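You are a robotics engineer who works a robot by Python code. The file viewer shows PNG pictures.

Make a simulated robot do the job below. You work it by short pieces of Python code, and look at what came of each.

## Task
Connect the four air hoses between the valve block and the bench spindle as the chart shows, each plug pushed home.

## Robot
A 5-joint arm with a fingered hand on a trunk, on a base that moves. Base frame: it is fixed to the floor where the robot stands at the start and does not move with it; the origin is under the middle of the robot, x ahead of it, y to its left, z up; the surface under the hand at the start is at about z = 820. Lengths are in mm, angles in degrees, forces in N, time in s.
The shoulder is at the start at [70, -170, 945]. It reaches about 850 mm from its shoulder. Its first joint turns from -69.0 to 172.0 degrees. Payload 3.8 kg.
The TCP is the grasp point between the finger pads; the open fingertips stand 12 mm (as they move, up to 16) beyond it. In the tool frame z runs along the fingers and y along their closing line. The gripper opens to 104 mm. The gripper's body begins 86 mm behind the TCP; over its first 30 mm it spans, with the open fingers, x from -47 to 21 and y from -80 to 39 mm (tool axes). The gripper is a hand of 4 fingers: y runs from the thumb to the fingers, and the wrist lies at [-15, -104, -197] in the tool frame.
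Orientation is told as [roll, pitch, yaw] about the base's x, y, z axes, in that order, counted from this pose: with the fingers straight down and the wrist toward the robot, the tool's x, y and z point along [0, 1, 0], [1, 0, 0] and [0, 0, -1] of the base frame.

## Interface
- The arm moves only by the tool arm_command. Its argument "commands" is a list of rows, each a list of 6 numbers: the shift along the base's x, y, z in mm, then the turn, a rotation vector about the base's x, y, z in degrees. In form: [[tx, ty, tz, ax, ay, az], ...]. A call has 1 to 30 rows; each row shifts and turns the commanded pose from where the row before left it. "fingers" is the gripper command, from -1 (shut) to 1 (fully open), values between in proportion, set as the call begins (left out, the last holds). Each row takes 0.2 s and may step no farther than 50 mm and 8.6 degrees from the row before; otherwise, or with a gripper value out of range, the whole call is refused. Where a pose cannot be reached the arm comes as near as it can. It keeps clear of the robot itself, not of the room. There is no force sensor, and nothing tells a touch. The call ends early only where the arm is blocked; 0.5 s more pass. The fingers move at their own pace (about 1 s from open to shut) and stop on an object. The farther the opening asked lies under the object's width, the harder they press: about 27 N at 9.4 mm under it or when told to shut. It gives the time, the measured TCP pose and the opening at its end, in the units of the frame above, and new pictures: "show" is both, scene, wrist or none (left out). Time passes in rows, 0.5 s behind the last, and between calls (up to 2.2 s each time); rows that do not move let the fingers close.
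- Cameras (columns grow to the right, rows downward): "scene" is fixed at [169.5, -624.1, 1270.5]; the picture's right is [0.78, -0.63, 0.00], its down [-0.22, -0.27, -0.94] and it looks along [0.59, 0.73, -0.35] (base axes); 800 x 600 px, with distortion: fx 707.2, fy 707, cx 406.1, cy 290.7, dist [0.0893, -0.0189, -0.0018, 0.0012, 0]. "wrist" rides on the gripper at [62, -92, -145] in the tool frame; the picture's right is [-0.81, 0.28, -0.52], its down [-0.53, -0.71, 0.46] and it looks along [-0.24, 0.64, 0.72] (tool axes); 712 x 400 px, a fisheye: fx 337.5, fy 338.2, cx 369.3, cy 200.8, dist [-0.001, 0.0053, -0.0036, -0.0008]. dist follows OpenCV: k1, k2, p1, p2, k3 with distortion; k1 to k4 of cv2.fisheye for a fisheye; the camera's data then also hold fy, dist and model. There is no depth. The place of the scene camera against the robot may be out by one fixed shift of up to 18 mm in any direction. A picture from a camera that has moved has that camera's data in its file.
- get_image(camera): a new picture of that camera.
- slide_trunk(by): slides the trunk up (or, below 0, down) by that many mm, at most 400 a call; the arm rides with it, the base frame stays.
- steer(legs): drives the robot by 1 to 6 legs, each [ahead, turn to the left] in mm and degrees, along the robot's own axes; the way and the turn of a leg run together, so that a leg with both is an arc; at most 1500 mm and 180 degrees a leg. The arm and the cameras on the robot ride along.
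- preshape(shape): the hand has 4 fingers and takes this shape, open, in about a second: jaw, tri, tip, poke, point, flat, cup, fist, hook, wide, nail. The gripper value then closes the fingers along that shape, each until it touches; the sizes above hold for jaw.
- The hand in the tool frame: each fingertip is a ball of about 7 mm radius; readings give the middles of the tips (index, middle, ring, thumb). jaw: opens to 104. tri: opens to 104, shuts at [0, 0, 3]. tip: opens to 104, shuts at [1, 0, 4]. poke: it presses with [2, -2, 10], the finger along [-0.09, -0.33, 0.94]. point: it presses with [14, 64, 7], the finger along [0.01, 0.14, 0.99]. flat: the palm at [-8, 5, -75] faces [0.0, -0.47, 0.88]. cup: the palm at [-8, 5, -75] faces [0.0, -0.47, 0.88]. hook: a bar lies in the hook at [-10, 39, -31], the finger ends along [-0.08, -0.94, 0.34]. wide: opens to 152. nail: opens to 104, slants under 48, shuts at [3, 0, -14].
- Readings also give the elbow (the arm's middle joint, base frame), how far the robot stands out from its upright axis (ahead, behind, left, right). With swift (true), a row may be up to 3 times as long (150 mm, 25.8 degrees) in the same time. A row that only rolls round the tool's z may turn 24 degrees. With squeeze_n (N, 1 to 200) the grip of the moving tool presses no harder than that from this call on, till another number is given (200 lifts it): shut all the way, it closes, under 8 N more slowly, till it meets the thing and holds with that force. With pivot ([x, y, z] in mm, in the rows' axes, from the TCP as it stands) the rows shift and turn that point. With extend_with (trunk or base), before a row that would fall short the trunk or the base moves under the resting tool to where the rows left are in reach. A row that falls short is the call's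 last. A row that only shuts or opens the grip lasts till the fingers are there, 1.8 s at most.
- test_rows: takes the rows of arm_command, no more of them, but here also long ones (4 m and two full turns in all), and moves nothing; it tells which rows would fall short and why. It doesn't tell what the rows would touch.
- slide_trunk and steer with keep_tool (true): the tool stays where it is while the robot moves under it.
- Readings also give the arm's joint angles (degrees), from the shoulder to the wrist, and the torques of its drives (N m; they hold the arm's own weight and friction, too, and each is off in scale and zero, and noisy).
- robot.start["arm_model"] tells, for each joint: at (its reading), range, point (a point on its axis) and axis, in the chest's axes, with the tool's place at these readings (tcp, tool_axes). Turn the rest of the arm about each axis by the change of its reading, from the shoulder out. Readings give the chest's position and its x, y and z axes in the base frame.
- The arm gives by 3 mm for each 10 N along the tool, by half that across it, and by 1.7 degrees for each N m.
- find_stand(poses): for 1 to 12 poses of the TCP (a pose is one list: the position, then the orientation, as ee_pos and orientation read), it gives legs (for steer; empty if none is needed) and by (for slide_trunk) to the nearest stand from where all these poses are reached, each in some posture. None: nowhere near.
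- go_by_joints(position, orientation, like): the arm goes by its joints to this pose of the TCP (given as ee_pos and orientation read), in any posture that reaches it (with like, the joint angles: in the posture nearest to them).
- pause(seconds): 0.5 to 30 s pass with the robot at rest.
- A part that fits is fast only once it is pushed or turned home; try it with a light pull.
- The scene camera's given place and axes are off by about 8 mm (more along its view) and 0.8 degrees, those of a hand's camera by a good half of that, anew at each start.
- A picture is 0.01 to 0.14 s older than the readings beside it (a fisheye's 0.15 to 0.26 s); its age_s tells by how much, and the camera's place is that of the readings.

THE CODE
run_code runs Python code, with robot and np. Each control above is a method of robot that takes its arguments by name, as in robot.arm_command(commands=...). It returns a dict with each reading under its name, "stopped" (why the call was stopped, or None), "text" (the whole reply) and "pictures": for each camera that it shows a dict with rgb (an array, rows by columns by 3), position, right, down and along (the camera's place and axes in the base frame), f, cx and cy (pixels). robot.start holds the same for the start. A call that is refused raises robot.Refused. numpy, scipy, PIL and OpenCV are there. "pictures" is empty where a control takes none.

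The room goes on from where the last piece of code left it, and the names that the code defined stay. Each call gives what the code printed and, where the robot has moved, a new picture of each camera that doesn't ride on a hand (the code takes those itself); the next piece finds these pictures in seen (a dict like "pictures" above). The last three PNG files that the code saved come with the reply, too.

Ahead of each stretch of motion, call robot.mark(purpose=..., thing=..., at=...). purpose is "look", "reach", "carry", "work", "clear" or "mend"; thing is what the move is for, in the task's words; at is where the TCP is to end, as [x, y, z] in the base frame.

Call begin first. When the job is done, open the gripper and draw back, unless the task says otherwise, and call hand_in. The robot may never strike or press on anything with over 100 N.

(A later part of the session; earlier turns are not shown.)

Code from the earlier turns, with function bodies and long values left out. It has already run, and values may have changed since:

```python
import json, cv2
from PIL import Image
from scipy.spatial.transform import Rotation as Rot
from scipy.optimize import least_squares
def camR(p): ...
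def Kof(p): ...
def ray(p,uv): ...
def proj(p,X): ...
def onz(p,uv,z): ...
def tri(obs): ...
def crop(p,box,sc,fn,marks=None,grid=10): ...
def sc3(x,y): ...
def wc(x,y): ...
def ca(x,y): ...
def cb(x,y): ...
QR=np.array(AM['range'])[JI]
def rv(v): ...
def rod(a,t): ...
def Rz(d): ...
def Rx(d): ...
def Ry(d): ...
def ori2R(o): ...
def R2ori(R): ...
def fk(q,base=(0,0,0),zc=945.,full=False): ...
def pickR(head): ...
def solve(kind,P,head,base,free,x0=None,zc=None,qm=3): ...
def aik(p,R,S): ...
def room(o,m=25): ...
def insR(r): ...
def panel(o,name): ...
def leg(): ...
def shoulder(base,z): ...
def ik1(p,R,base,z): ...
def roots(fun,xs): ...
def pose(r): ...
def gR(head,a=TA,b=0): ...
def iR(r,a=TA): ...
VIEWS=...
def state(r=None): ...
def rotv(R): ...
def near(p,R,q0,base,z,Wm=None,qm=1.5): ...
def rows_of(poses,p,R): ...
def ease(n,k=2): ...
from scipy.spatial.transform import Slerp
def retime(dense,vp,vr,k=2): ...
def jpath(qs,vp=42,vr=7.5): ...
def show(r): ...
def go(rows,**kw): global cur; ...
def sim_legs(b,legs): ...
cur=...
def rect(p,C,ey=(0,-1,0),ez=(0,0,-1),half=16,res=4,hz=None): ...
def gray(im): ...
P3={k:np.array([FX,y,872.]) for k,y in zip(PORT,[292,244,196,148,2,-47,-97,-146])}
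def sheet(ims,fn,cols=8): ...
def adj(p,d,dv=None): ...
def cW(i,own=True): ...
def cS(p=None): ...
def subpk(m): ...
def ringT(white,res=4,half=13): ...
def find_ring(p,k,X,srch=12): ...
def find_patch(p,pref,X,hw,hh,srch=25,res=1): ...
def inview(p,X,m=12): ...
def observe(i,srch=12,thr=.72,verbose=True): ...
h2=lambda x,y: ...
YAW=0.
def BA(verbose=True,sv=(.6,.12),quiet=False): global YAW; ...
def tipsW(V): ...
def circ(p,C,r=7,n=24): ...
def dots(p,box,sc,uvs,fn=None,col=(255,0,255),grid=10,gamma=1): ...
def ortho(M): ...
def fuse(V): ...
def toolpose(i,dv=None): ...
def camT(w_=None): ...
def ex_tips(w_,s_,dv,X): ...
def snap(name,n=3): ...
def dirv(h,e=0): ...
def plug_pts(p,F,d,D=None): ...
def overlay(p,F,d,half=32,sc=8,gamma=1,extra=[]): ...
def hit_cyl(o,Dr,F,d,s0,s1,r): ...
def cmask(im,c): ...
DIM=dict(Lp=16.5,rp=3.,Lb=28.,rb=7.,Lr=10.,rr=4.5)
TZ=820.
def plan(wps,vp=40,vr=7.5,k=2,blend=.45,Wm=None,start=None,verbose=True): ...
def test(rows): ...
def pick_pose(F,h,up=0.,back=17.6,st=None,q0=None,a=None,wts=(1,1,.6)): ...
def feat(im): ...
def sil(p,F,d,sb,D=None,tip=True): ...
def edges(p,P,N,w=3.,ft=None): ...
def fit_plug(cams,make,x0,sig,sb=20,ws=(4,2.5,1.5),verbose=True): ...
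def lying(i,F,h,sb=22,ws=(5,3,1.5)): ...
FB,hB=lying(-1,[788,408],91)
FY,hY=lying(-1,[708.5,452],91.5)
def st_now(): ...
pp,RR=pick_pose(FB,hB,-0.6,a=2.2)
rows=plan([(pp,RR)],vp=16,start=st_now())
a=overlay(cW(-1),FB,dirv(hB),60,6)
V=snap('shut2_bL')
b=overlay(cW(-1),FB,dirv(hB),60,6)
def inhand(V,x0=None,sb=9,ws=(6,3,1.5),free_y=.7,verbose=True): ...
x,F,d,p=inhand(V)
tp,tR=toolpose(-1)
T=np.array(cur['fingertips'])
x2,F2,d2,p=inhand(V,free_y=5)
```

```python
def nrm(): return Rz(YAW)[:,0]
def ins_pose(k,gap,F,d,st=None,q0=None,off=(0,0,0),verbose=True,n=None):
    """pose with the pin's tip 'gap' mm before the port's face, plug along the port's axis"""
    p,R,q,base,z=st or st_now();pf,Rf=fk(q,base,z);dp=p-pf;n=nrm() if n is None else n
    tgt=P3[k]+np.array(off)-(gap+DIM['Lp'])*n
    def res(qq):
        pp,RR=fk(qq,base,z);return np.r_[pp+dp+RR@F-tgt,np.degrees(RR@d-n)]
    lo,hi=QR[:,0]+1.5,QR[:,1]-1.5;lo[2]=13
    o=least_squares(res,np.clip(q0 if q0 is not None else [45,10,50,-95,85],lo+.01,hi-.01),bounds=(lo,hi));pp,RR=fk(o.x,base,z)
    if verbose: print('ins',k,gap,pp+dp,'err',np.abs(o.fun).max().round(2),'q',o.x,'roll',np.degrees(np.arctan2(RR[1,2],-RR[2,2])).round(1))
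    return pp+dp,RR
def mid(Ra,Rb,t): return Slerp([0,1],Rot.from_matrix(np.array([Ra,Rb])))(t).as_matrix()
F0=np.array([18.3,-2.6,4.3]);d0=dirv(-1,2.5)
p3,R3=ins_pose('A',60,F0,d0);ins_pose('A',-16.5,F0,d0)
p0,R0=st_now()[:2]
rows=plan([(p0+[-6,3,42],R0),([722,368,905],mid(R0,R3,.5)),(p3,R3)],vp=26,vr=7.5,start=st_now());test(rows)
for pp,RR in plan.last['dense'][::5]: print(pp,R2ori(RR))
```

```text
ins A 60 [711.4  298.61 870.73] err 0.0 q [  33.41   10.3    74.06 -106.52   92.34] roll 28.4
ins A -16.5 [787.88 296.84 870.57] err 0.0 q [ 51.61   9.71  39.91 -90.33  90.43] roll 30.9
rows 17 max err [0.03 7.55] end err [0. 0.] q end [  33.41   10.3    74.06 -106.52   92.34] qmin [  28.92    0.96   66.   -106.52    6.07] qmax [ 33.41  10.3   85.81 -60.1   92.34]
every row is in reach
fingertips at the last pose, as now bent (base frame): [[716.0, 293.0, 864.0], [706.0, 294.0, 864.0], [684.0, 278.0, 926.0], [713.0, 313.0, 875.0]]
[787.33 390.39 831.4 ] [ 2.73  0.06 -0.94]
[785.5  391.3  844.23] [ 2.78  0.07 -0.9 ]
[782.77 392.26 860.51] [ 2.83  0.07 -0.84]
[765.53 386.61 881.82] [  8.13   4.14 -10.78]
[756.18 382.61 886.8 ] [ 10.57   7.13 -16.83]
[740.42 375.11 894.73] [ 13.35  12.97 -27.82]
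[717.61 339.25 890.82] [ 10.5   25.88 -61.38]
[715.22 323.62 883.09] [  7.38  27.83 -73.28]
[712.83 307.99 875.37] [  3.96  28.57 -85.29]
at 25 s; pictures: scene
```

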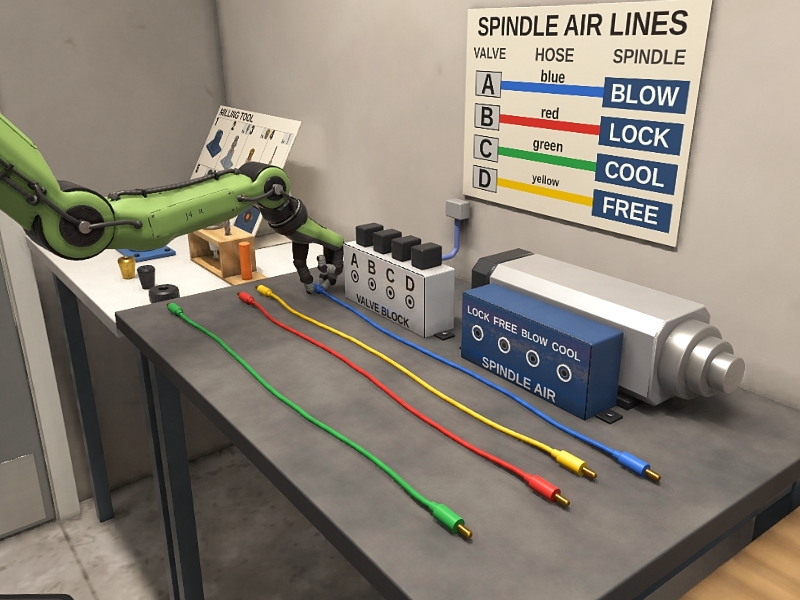

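```python
robot.mark(purpose='carry',thing='blue hose plug to valve port A',at=p3.round().tolist())
go(rows)
V=snap('so_A');i=len(VIEWS)-1;observe(i,6)
x,F,d,p=inhand(V);print(F,d);tp,tR=toolpose(-1);print('world',tp+tR@F,tR@d)
def ringpts(p,k,r=10): 
    t=np.linspace(0,2*np.pi,24);return proj(p,P3[k]+r*(np.cos(t)[:,None]*Rz(YAW)[:,1]+np.sin(t)[:,None]*np.array([0,0,1.])))
dots(cW(i),(0,0,712,400),2,[plug_pts(p,F,d)]+[ringpts(cW(i),k) for k in 'ABCD'],'a.png',grid=20)
sheet([overlay(p,F,d,50,7),overlay(cS(V['s']),tp+tR@F,tR@d,35,10,gamma=.7)],'b.png',2)
```

```text
t 29.0 stop None p [711.2, 298.6, 870.3] o [1.9, 28.4, -92.7] w 0.9 
 tips [[4.0, 8.3, 4.2], [-8.8, -1.6, -0.1], [-25.5, -6.6, -63.6], [1.6, 0.0, -1.3]] 
 q [  33.2   10.3   74.2 -106.6   92.5] tau [13.39  3.86  6.1  -0.13 -0.19] chest [115.9, 502.9, 1299.2] base [115.1, 505.8, 4.6]
8 []
fit [17.42  1.98  3.31 -0.14  3.01] rms px 0.055
[17.42  1.93  4.22] [ 1.   -0.    0.05]
world [728.56 298.37 865.55] [ 1.   -0.03 -0.02]
at 29 s; pictures: scene, a.png, b.png
```

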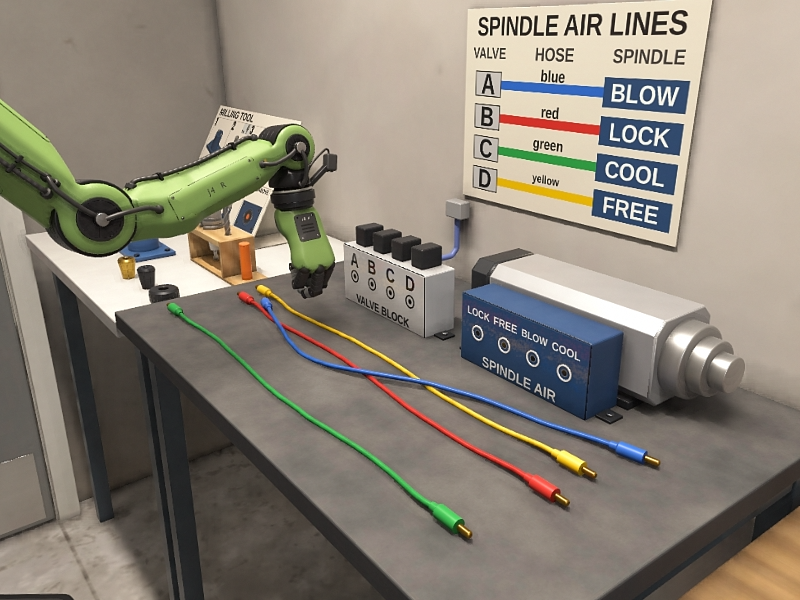

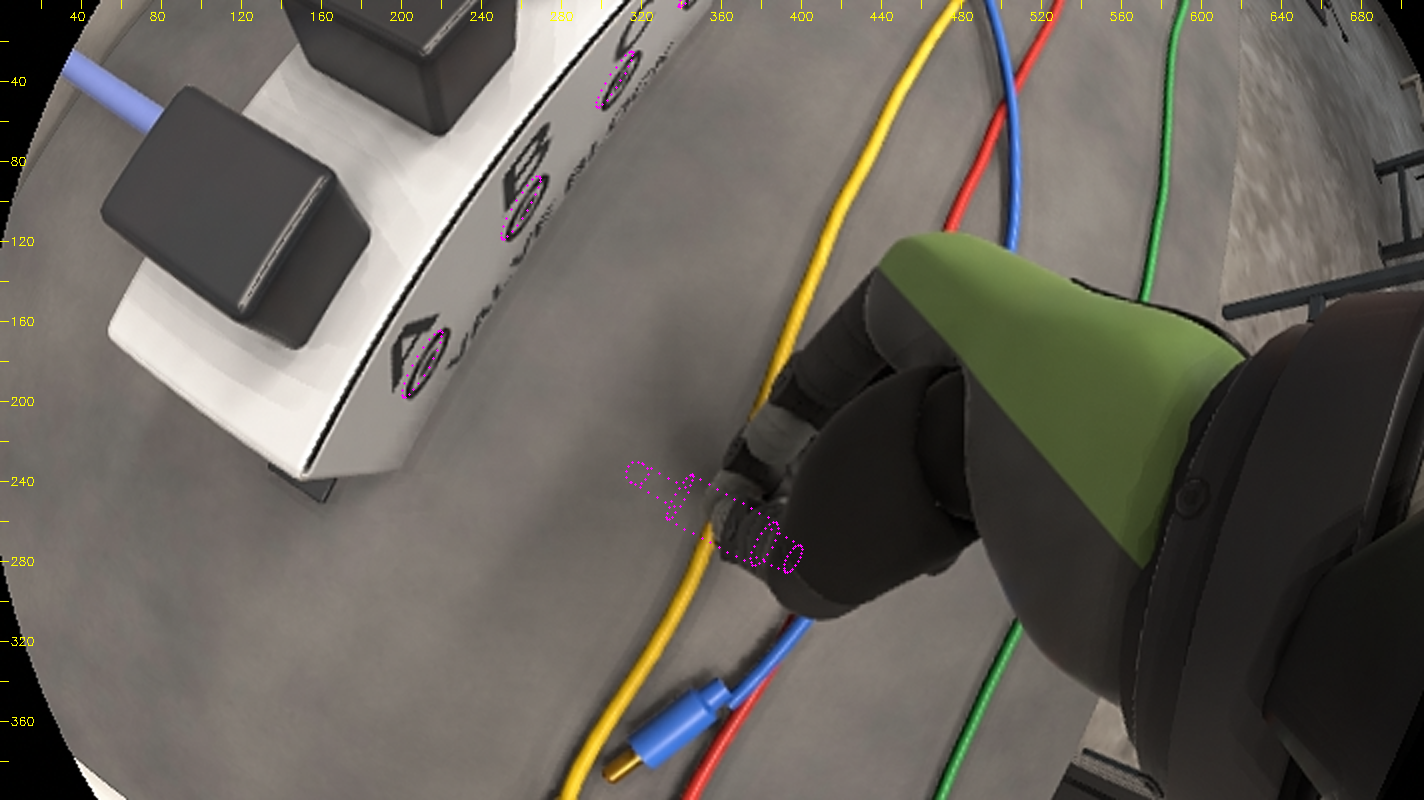

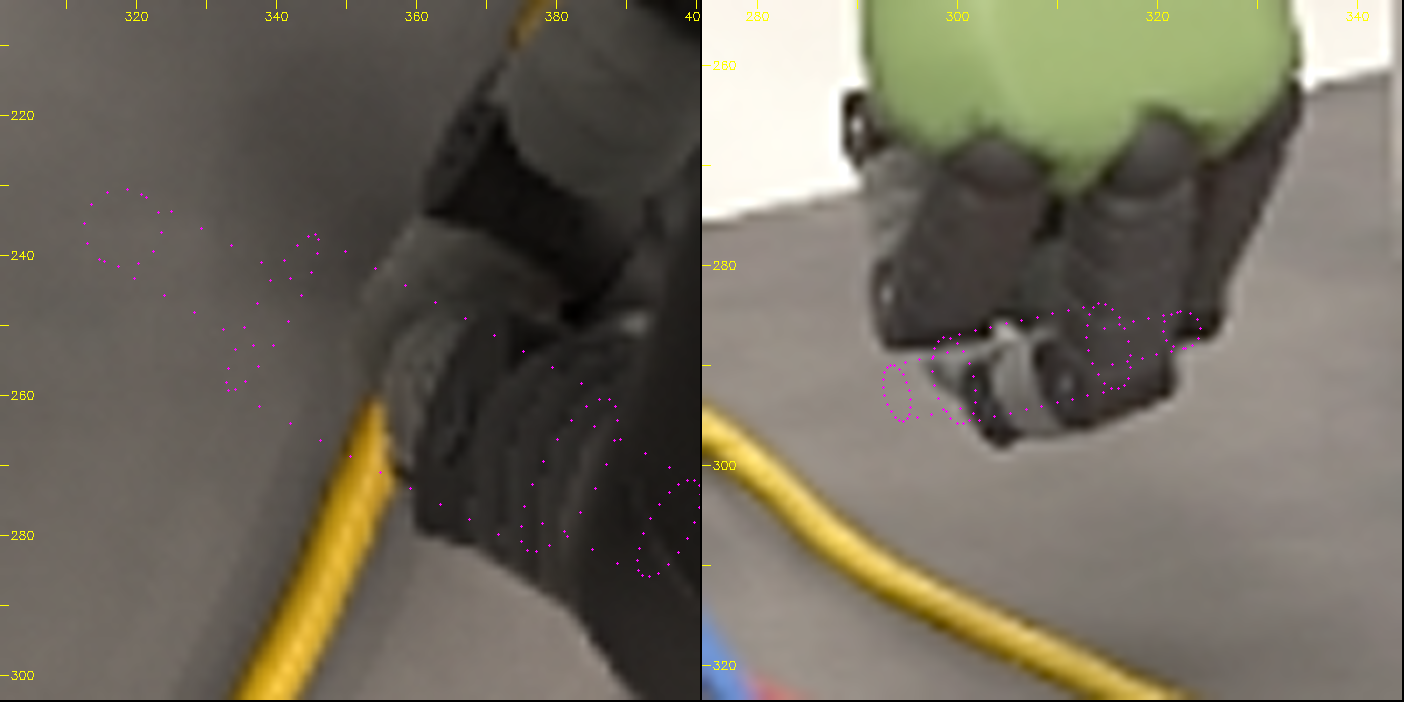

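```python
def ortho_img(p,x0,x1,y0,y1,res=1.5,z=824,fn=None,pts=None,grid=50):
    "top view: up is +x, left is +y"
    xs=np.arange(x1,x0,-1/res);ys=np.arange(y1,y0,-1/res);X,Y=np.meshgrid(xs,ys,indexing='ij');Pw=np.c_[X.ravel(),Y.ravel(),np.full(X.size,z)]
    uv=proj(p,Pw).reshape(*X.shape,2).astype(np.float32);im=cv2.remap(p['rgb'],uv[...,0],uv[...,1],cv2.INTER_CUBIC)
    f=lambda x,y:(int((y1-y)*res),int((x1-x)*res))
    for x in range(int(np.ceil(x0/grid))*grid,int(x1),grid):
        cv2.putText(im,str(x),(2,f(x,0)[1]+4),0,.4,(255,255,0))
        for y in range(int(np.ceil(y0/grid))*grid,int(y1),grid): cv2.drawMarker(im,f(x,y),(255,255,255),cv2.MARKER_CROSS,4,1)
    for y in range(int(np.ceil(y0/grid))*grid,int(y1),grid): cv2.putText(im,str(y),(f(0,y)[0]-12,im.shape[0]-4),0,.4,(255,255,0))
    if pts is not None:
        for q_ in pts: cv2.circle(im,f(q_[0],q_[1]),2,(255,0,255),-1)
    if fn: Image.fromarray(im).save(fn)
    return im
ortho_img(cS(V['s']),440,860,-380,530,1.6,fn='a.png')
A_=onz(cW(-1),h2(640,757),827);B_=onz(cW(-1),h2(706,706),827);print(A_,B_,np.degrees(np.arctan2(*(A_-B_)[[1,0]])))
x=fit_plug([(cW(-1),1),(cS(V['s']),1)],lambda y:(y[:3],dirv(y[3],y[4])),[*A_,np.degrees(np.arctan2(*(A_-B_)[[1,0]])),0],np.array([10,10,5,15.,10]),26,(4,2,1.5))
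FB,hB=x[:3],x[3]
sheet([ortho_img(cW(-1),630,760,290,420,5,grid=10),overlay(cW(-1),FB,dirv(hB,x[4]),45,7)],'b.png',2)
overlay_=overlay(cS(V['s']),FB,dirv(hB,x[4]),25,14);Image.fromarray(overlay_).save('c.png')
```

```text
[691.61 384.85 827.  ] [678.37 358.3  827.  ] 63.484065052613666
fit [693.11 381.69 830.19  70.44 -16.01] rms px 0.505
at 29 s; pictures: a.png, b.png, c.png
```

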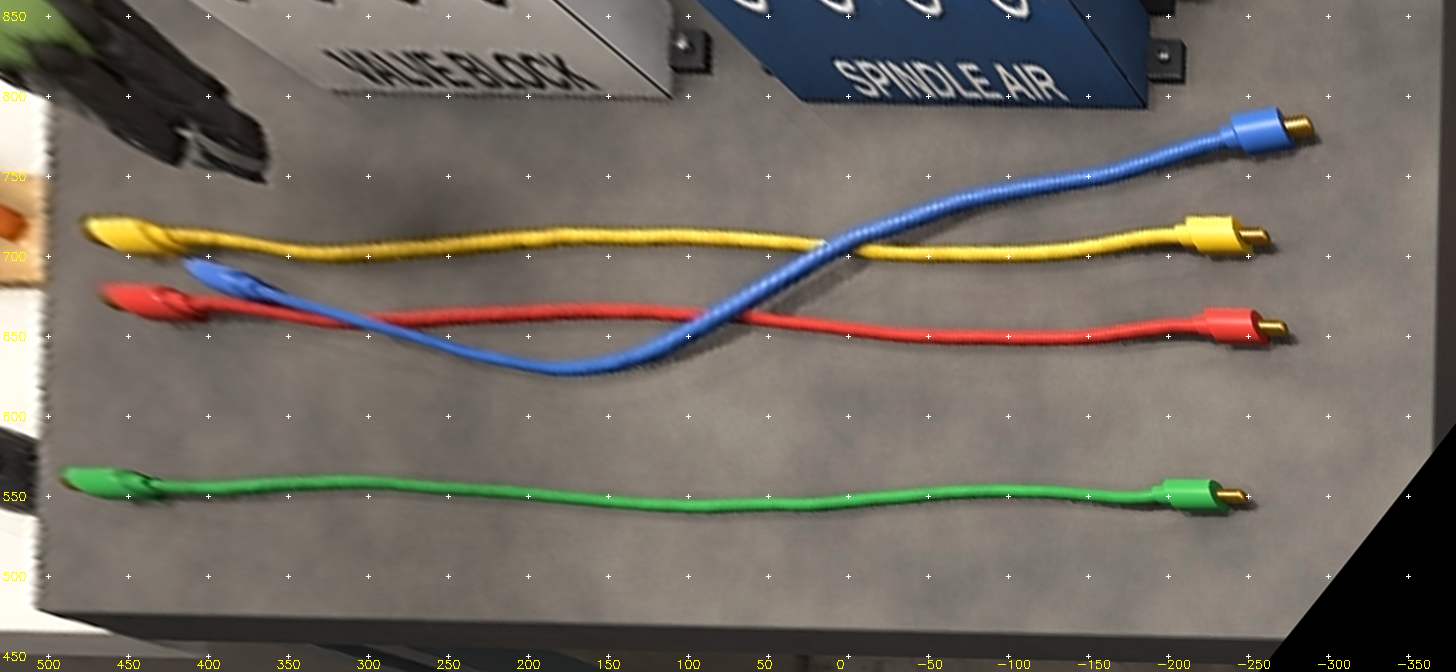

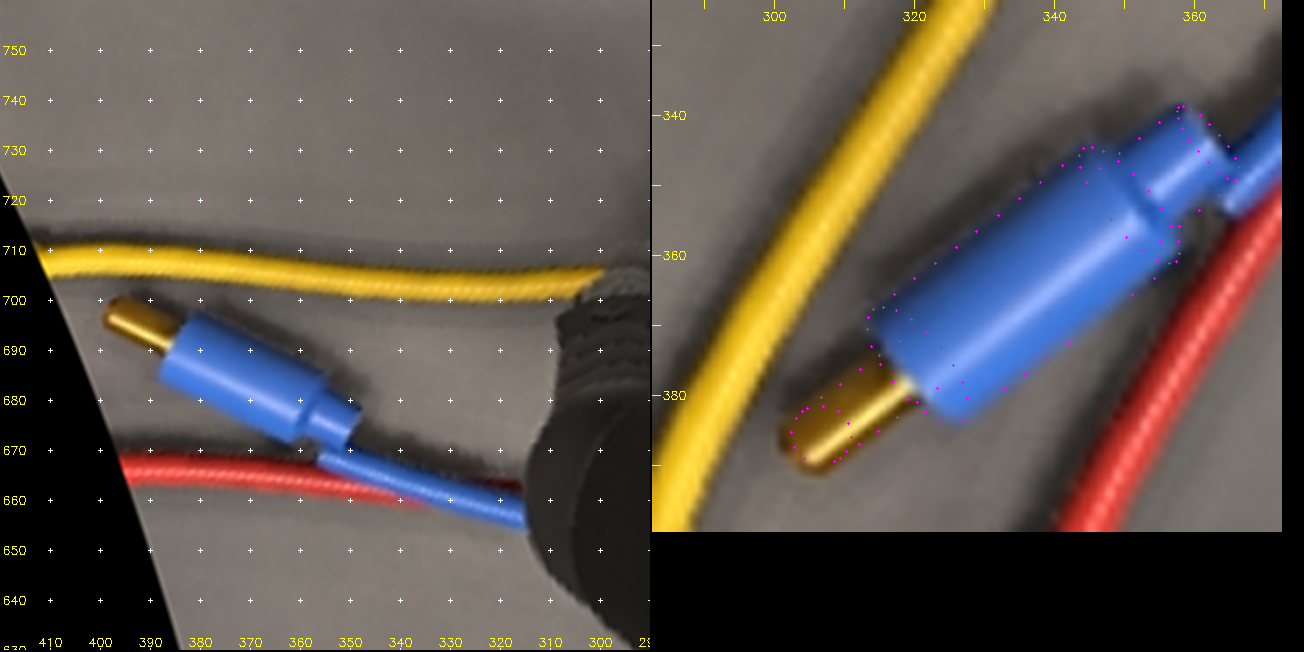

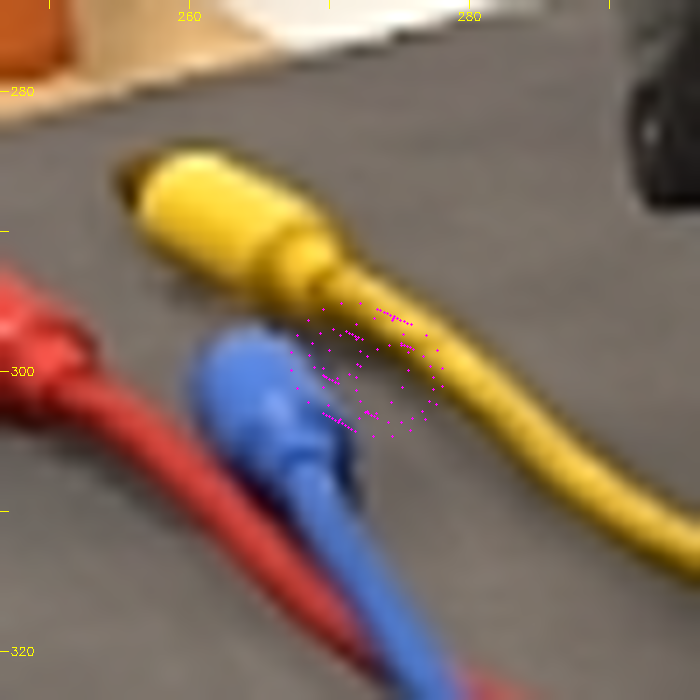

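```python
g=robot.get_image(camera='wrist');print(g['text'],g['taken'])
V=snap('dropped')
ortho_img(cS(V['s']),440,860,-380,530,1.6,fn='a.png')
sheet([ortho_img(cW(-1),630,760,290,420,5,grid=10),dots(cS(V['s']),(230,270,310,340),9,[np.zeros((1,2))])],'b.png',2)
```

```text
taken
at 29 s; pictures: a.png, b.png
```

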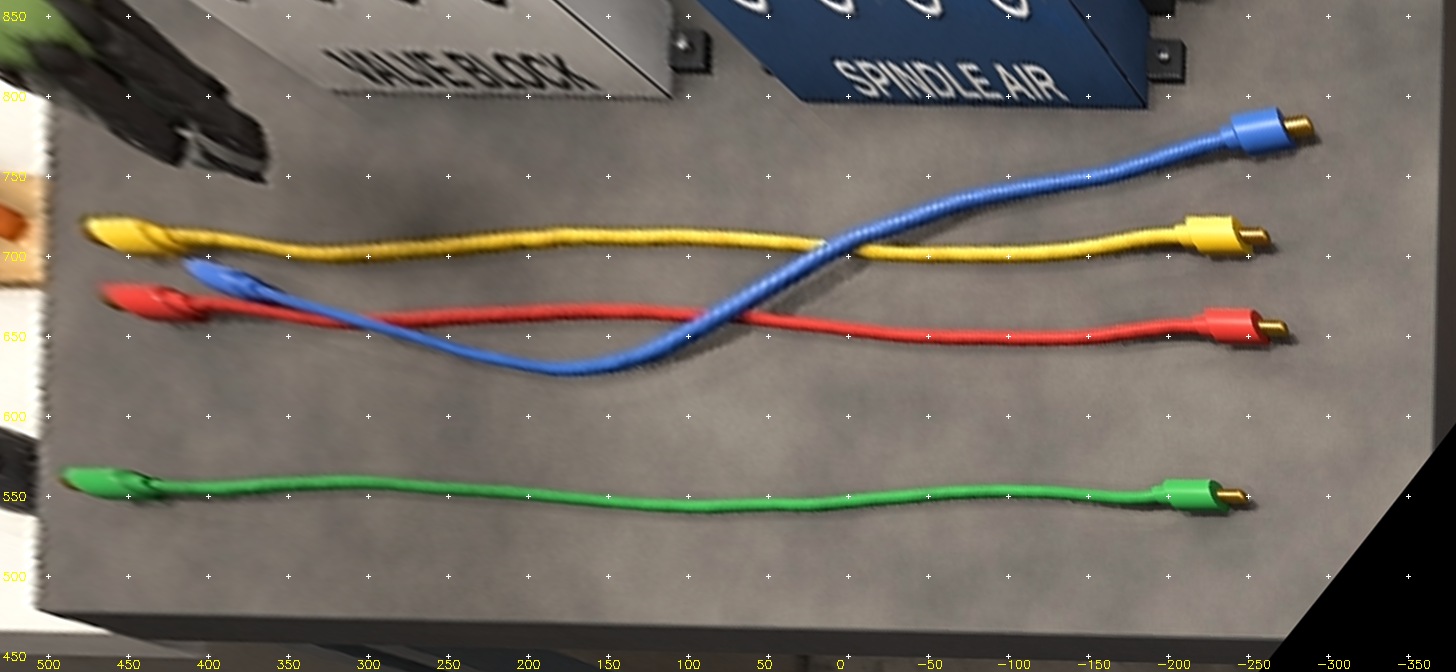

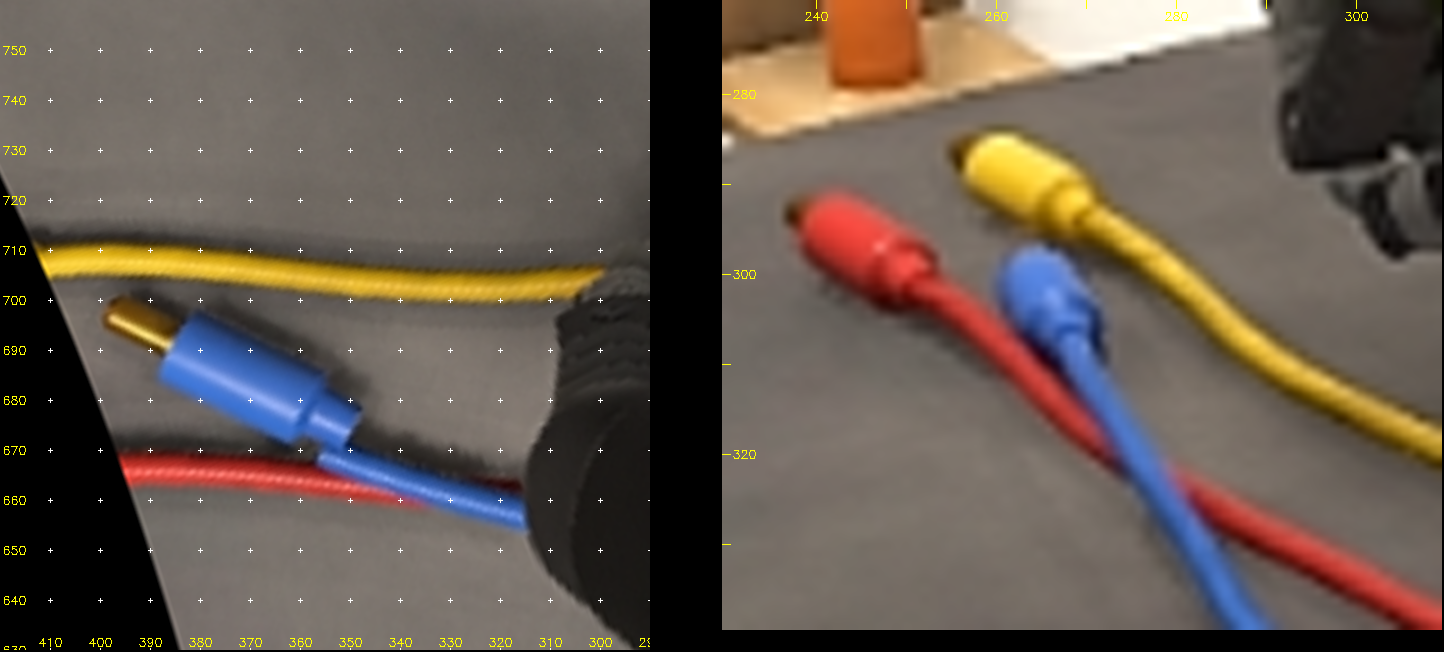

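```python
robot.mark(purpose='mend',thing='blue hose plug that slipped',at=[690,385,895])
pu,Ru=pick_pose([690,403,827],84,65,q0=[30,5,80,-70,0],a=5)
p0,R0=st_now()[:2]
rows=plan([((p0+pu)/2+[0,0,18],mid(R0,Ru,.5)),(pu,Ru)],vp=40,vr=8,start=st_now());go(rows,fingers=-0.2)
cur=robot.preshape(shape='nail');show(cur)
V=snap('nail_open')
dots(cW(-1),(0,0,712,400),2,[circ(cW(-1),t) for t in tipsW(V)],'a.png',grid=20)
ortho_img(cS(V['s']),440,860,-380,530,1.6,fn='b.png')
```

```text
pick pose [688.4  384.71 895.74] pos err 0.0 rot err in plug axes [ 0.08  0.42 -0.8 ] q [ 15.66   1.65 103.05 -81.49  11.6 ]
rows 14 max err [0.02 5.  ] end err [0.   0.02] q end [ 15.8    1.66 103.22 -81.8   11.61] qmin [  15.8     1.66   74.2  -106.6    11.61] qmax [ 33.2   10.3  103.22 -81.8   92.5 ]
t 32.3 stop None p [689.0, 383.4, 897.2] o [5.6, 0.3, -5.3] w 40.9 
 tips [[7.8, 27.5, 3.5], [-8.8, 27.7, 3.9], [-25.0, -7.1, -56.5], [-0.4, -29.4, 3.5]] 
 q [ 15.9   1.7 103.  -81.8  11.9] tau [10.35  0.64  6.33  0.45 -0.09] chest [115.8, 502.9, 1299.2] base [115.1, 505.8, 4.6]
t 33.2 stop None p [689.0, 383.1, 897.0] o [5.5, 0.3, -5.3] w 91.6 
 tips [[1.8, 57.6, 2.6], [-9.1, -3.3, -44.8], [-25.0, -7.1, -56.5], [-0.7, -58.9, 2.0]] 
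 q [ 15.9   1.7 102.9 -81.8  11.9] tau [ 9.99  1.46  6.1   0.54 -0.11] chest [115.8, 502.9, 1299.2] base [115.1, 505.8, 4.6]
at 35 s; pictures: scene, a.png, b.png
```

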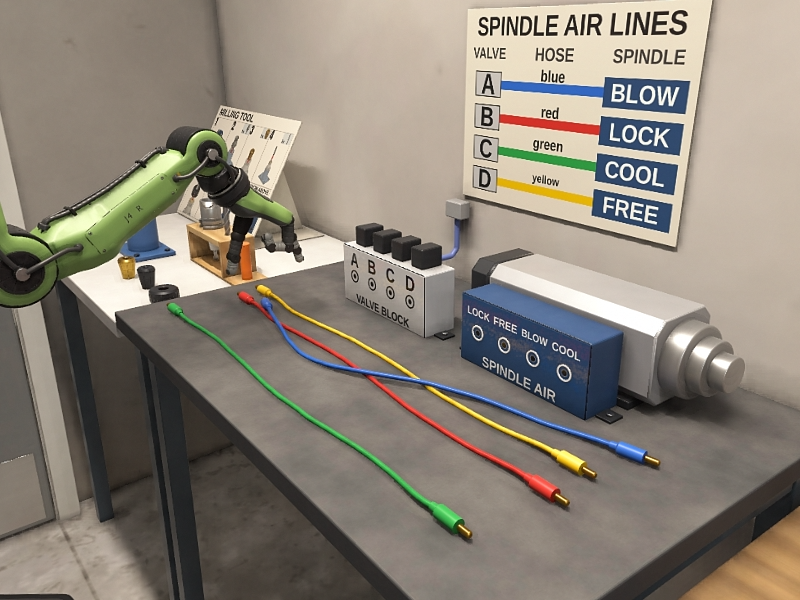

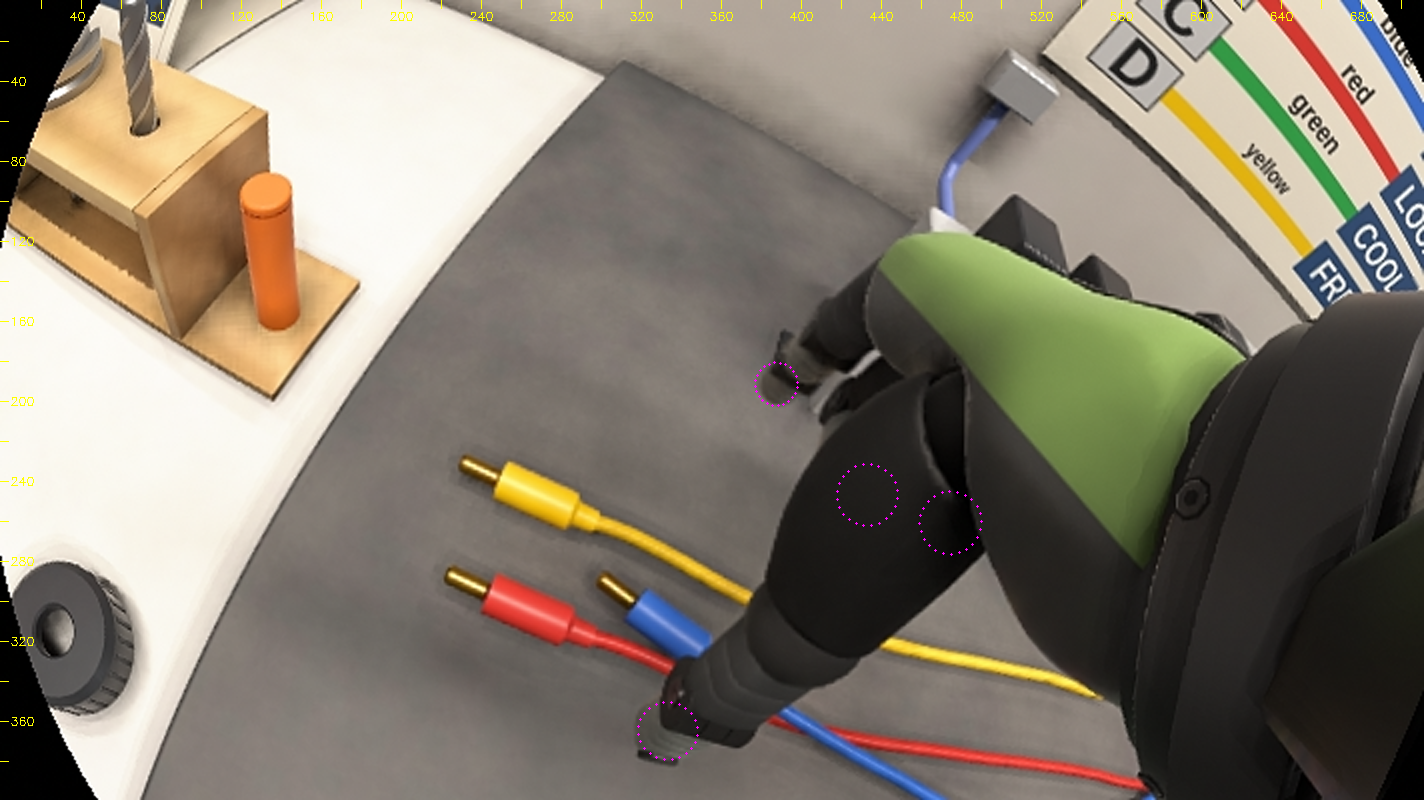

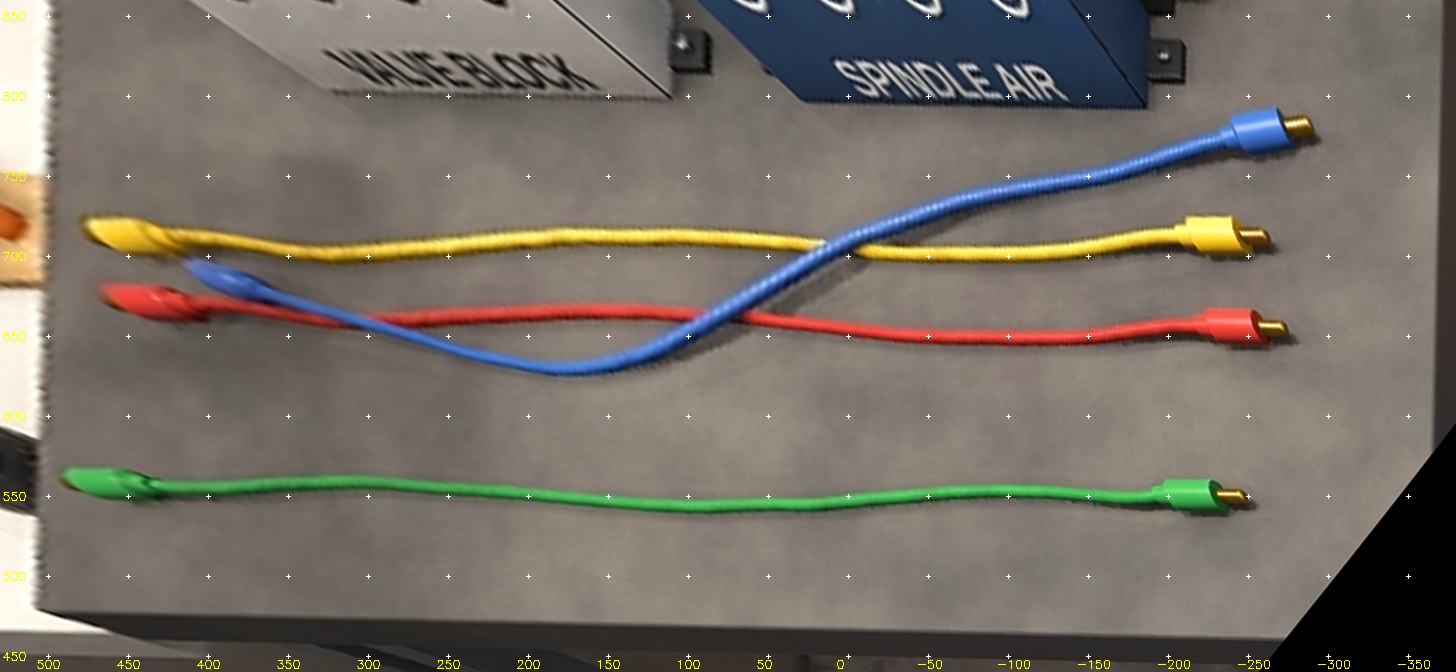

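```python
observe(len(VIEWS)-1,6)
def init_from(i,a,b):
    A_=onz(cW(i),a,TZ+7);B_=onz(cW(i),b,TZ+7);return A_,np.degrees(np.arctan2(*(A_-B_)[[1,0]]))
F_,h_=init_from(-1,h2(637,603),h2(697,648));FB,hB=lying(-1,F_,h_,18)
x=fit_plug([(cW(-1),1),(cS(V['s']),1)],lambda y:(y[:3],dirv(y[3],y[4])),[*FB,hB,0],np.array([10,10,5,15.,5]),18,(2,1.5))
FY,hY=lying(-1,FY,hY);F_,h_=init_from(-1,h2(489,594),h2(570,625));FR,hR=lying(-1,F_,h_)
sheet([ortho_img(cW(-1),630,740,320,480,5,grid=10),overlay(cW(-1),FB,dirv(hB),40,7),overlay(cS(V['s']),FB,dirv(hB),25,11),overlay(cW(-1),FR,dirv(hR),40,7)],'a.png',2)
```

```text
10 ['cD:0.95', 'cg:0.94', 'cy:0.92']
fit [683.67 389.08  73.04] rms px 0.29
fit [683.49 389.25 827.54  72.04  -2.36] rms px 0.57
fit [707.73 450.45  89.21] rms px 0.42
fit [667.2 438.4  88.8] rms px 0.275
at 35 s; pictures: a.png
```

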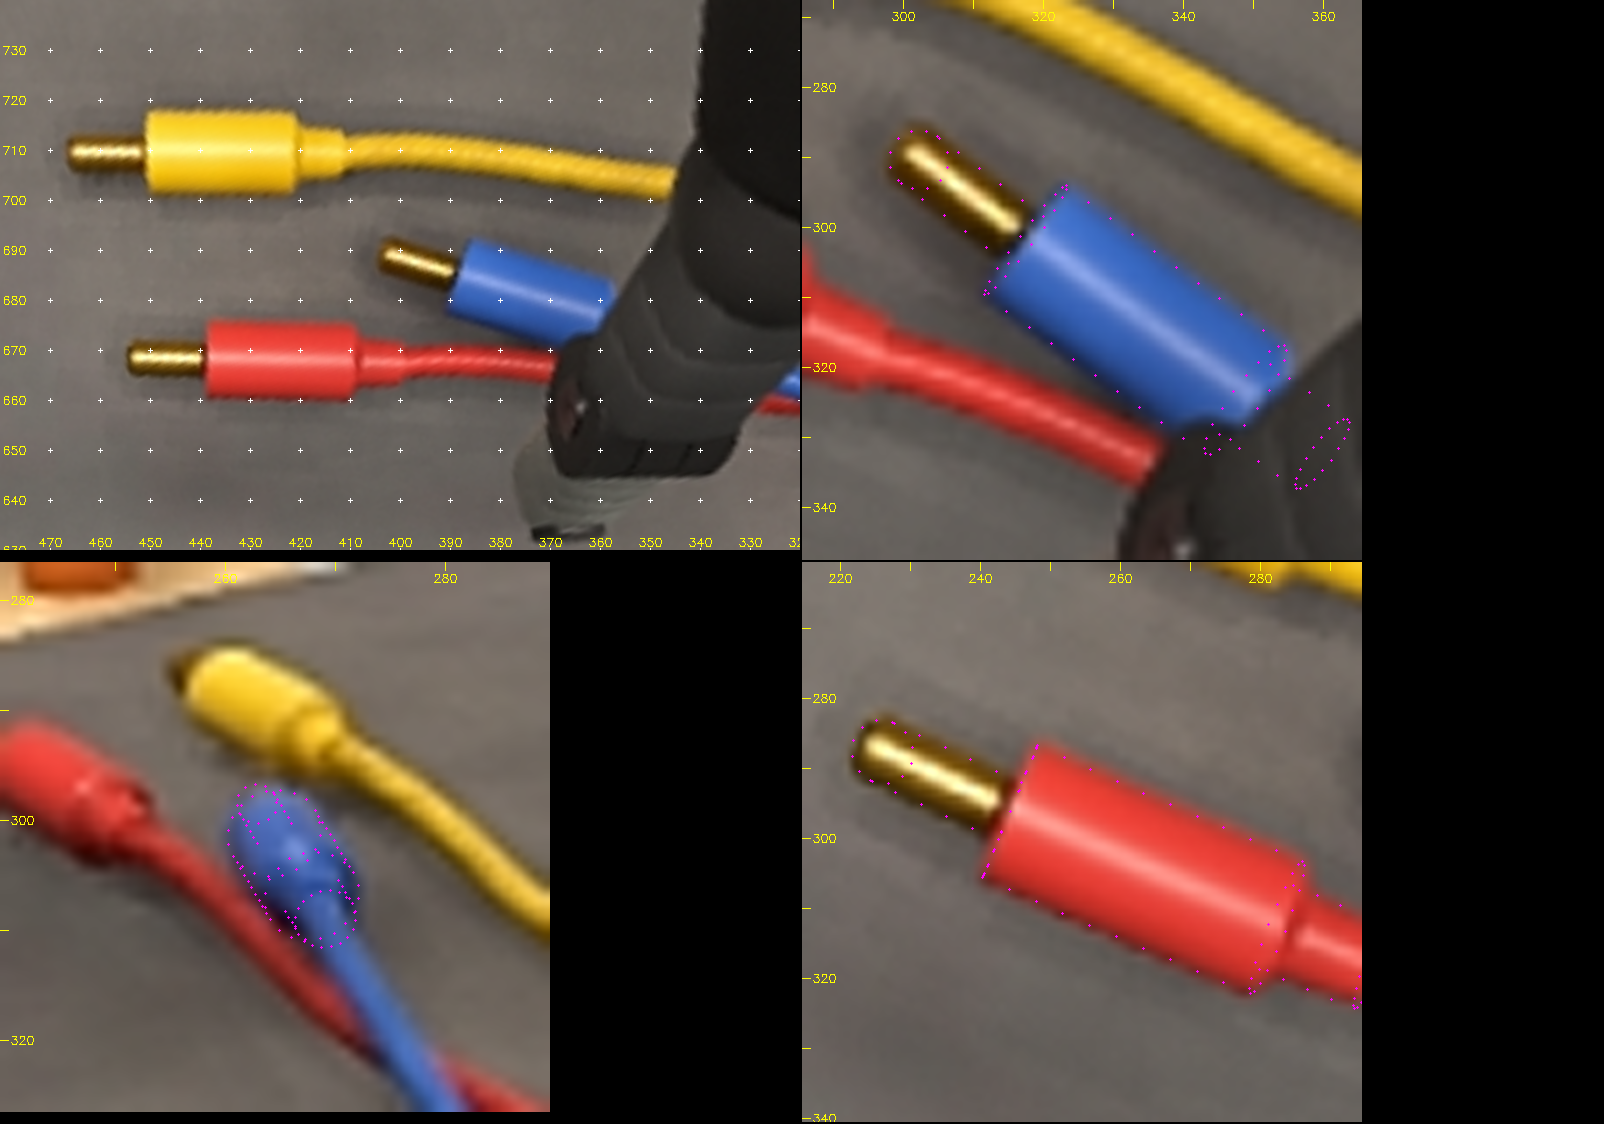

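```python
robot.mark(purpose='reach',thing='red hose, plug at the valve end',at=[667,419,818])
pu,Ru=pick_pose(FR,hR,28,back=20,q0=[30,5,80,-70,0],a=5)
rows=plan([(pu,Ru)],vp=16,vr=4,start=st_now());go(np.vstack([rows,np.zeros((1,6))]),fingers=-1+2*25/104)
V=snap('pre_rL')
dots(cW(-1),(280,150,480,370),5,[circ(cW(-1),t) for t in tipsW(V)],'a.png',grid=20,gamma=.6)
u=proj(cS(),toolpose(-1)[0]);dots(cS(V['s']),(u[0]-45,u[1]-70,u[0]+45,u[1]+30),10,[circ(cS(),t) for t in tipsW(V)],'b.png',gamma=.6)
print(tipsW(V))
```

```text
pick pose [667.09 417.61 858.74] pos err 0.0 rot err in plug axes [ 0.07  0.88 -1.64] q [ 10.9   -2.5  101.7  -75.35   5.67]
rows 6 max err [0.  0.1] end err [0.   0.09] q end [ 10.89  -2.6  101.74 -75.38   5.63] qmin [ 10.89  -2.6  101.74 -81.8    5.63] qmax [ 15.9    1.7  102.9  -75.38  11.9 ]
t 37.9 stop None p [667.4, 419.2, 861.0] o [5.8, -0.2, 0.7] w 24.8 
 tips [[3.4, 17.7, -14.6], [-8.8, -4.3, -48.4], [-25.0, -7.1, -56.5], [2.9, -21.2, -15.4]] 
 q [ 10.9  -2.7 102.  -75.4   5.3] tau [ 9.5   0.36  6.17  0.45 -0.12] chest [115.7, 502.9, 1299.2] base [115.1, 505.8, 4.6]
[[685.43 421.14 875.06]
 [663.54 405.3  907.38]
 [660.94 388.32 913.79]
 [646.54 420.07 875.7 ]]
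at 38 s; pictures: scene, a.png, b.png
```

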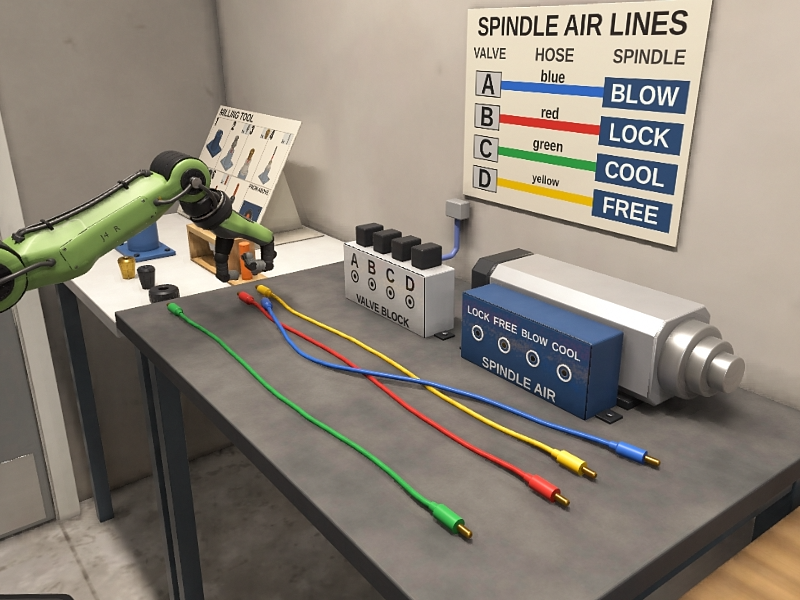

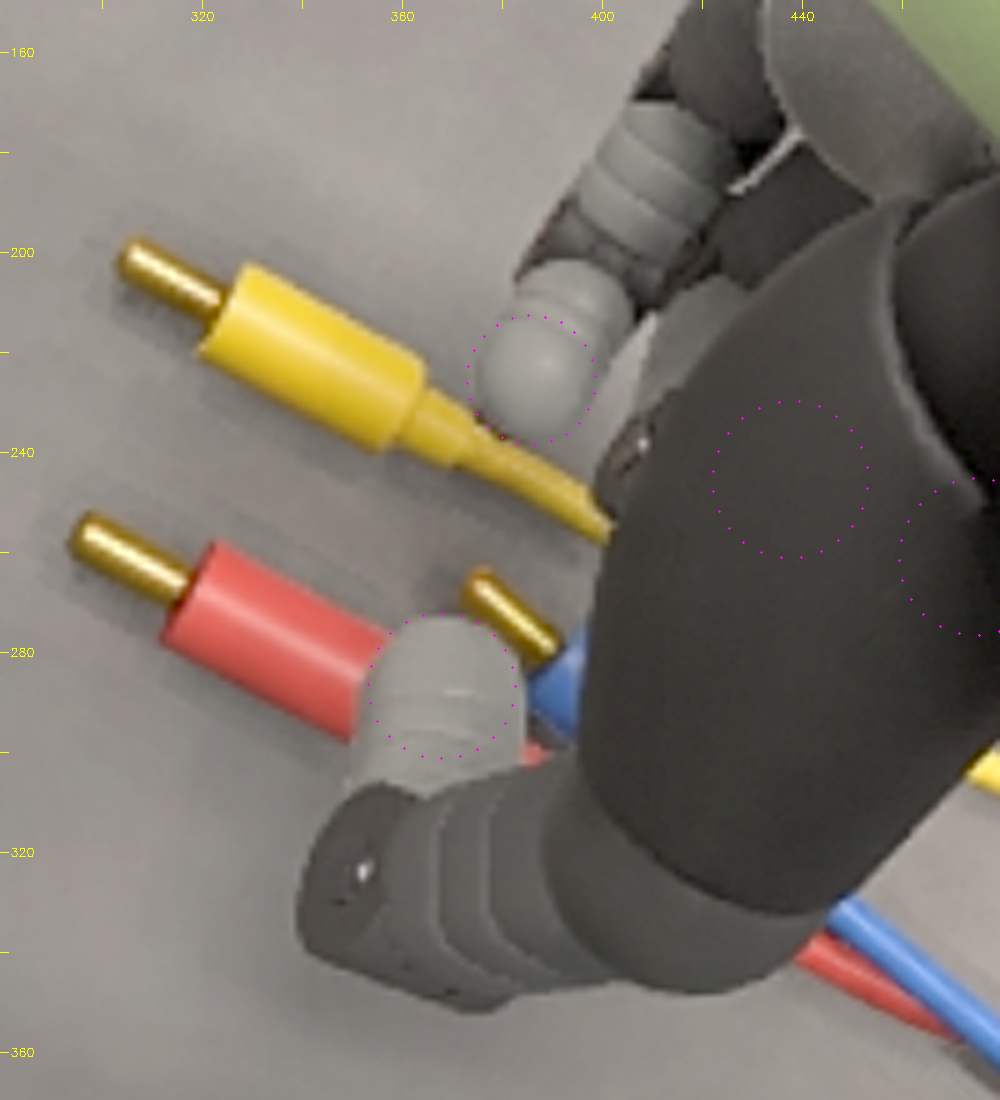

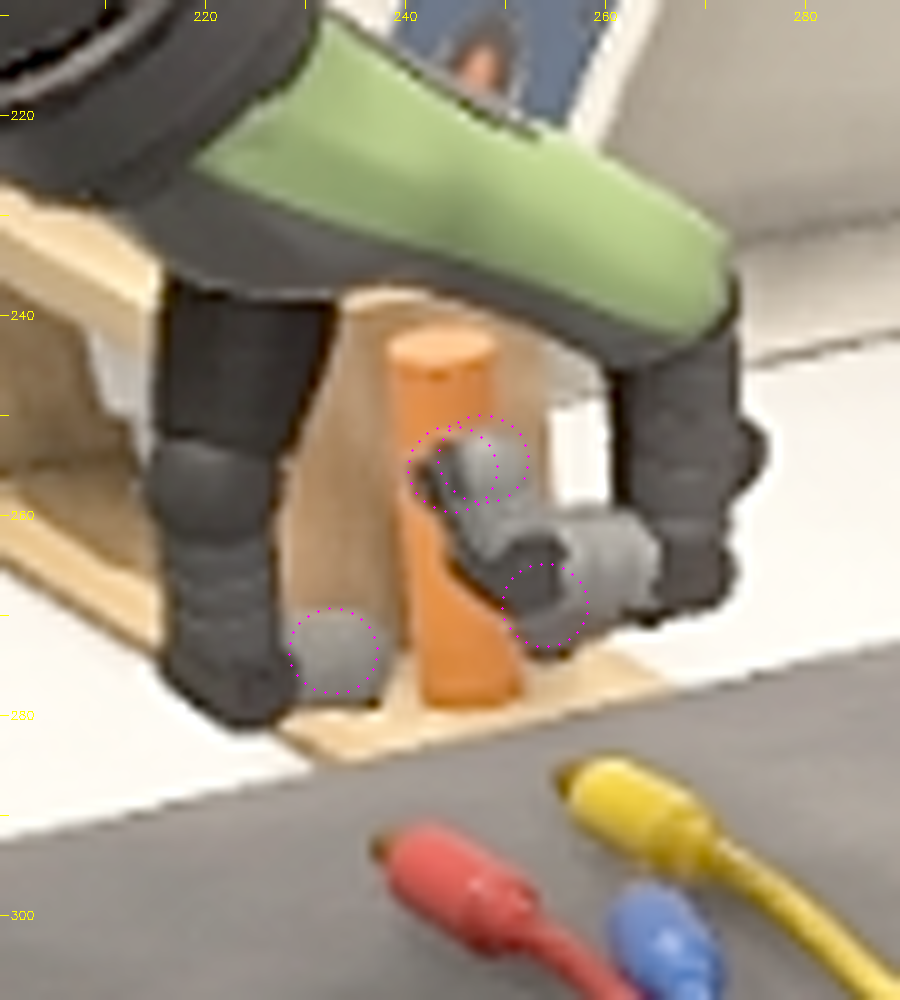

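```python
FR,hR=lying(-1,FR,hR,14,(3,1.5))
st=st_now()
cur=robot.preshape(shape='tri')
pp,RR=pick_pose(FR,hR,0.9,a=4.5,st=st)
r2=plan([(pp,RR)],vp=9,k=1,start=st)
dz=np.cumsum(r2[:,2]);print(dz)
# spread the first 12 mm over the time the fingers need to narrow
tot=r2.sum(0);fr=np.array([.08,.12,.14,.2,.22,.16,.08]);rows=fr[:,None]*tot
go(rows,fingers=-1+2*29/104)
V=snap('at_rL');print(tipsW(V))
sheet([overlay(cW(-1),FR,dirv(hR),60,6),dots(cS(V['s']),(205,250,285,330),9,[circ(cS(),t) for t in tipsW(V)])],'a.png',2)
```

```text
fit [668.01 439.23  88.88] rms px 0.3
pick pose [667.99 420.86 831.64] pos err 0.01 rot err in plug axes [ 0.08  1.18 -2.22] q [ 10.07  -2.79  97.2  -70.07   4.87]
rows 5 max err [0.   0.02] end err [0.   0.02] q end [  9.98  -2.81  97.42 -70.2    4.86] qmin [  9.98  -2.81  97.42 -75.4    4.86] qmax [ 10.9  -2.7 102.  -70.2   5.3]
[ -3.56 -10.69 -17.81 -24.94 -28.5 ]
t 41.3 stop None p [667.6, 420.6, 831.9] o [5.7, -0.1, 0.9] w 27.7 
 tips [[8.5, 21.3, 4.1], [-9.5, 20.4, 2.8], [-24.8, -7.3, -54.3], [0.1, -22.7, 2.9]] 
 q [ 10.1  -2.7  97.5 -70.3   5.1] tau [ 8.36  0.52  5.59  0.43 -0.17] chest [115.5, 501.8, 1298.0] base [115.1, 505.8, 4.6]
[[688.85 429.35 828.5 ]
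 [688.23 411.3  828.01]
 [660.88 389.97 883.32]
 [644.99 420.18 828.88]]
at 41 s; pictures: scene, a.png
```

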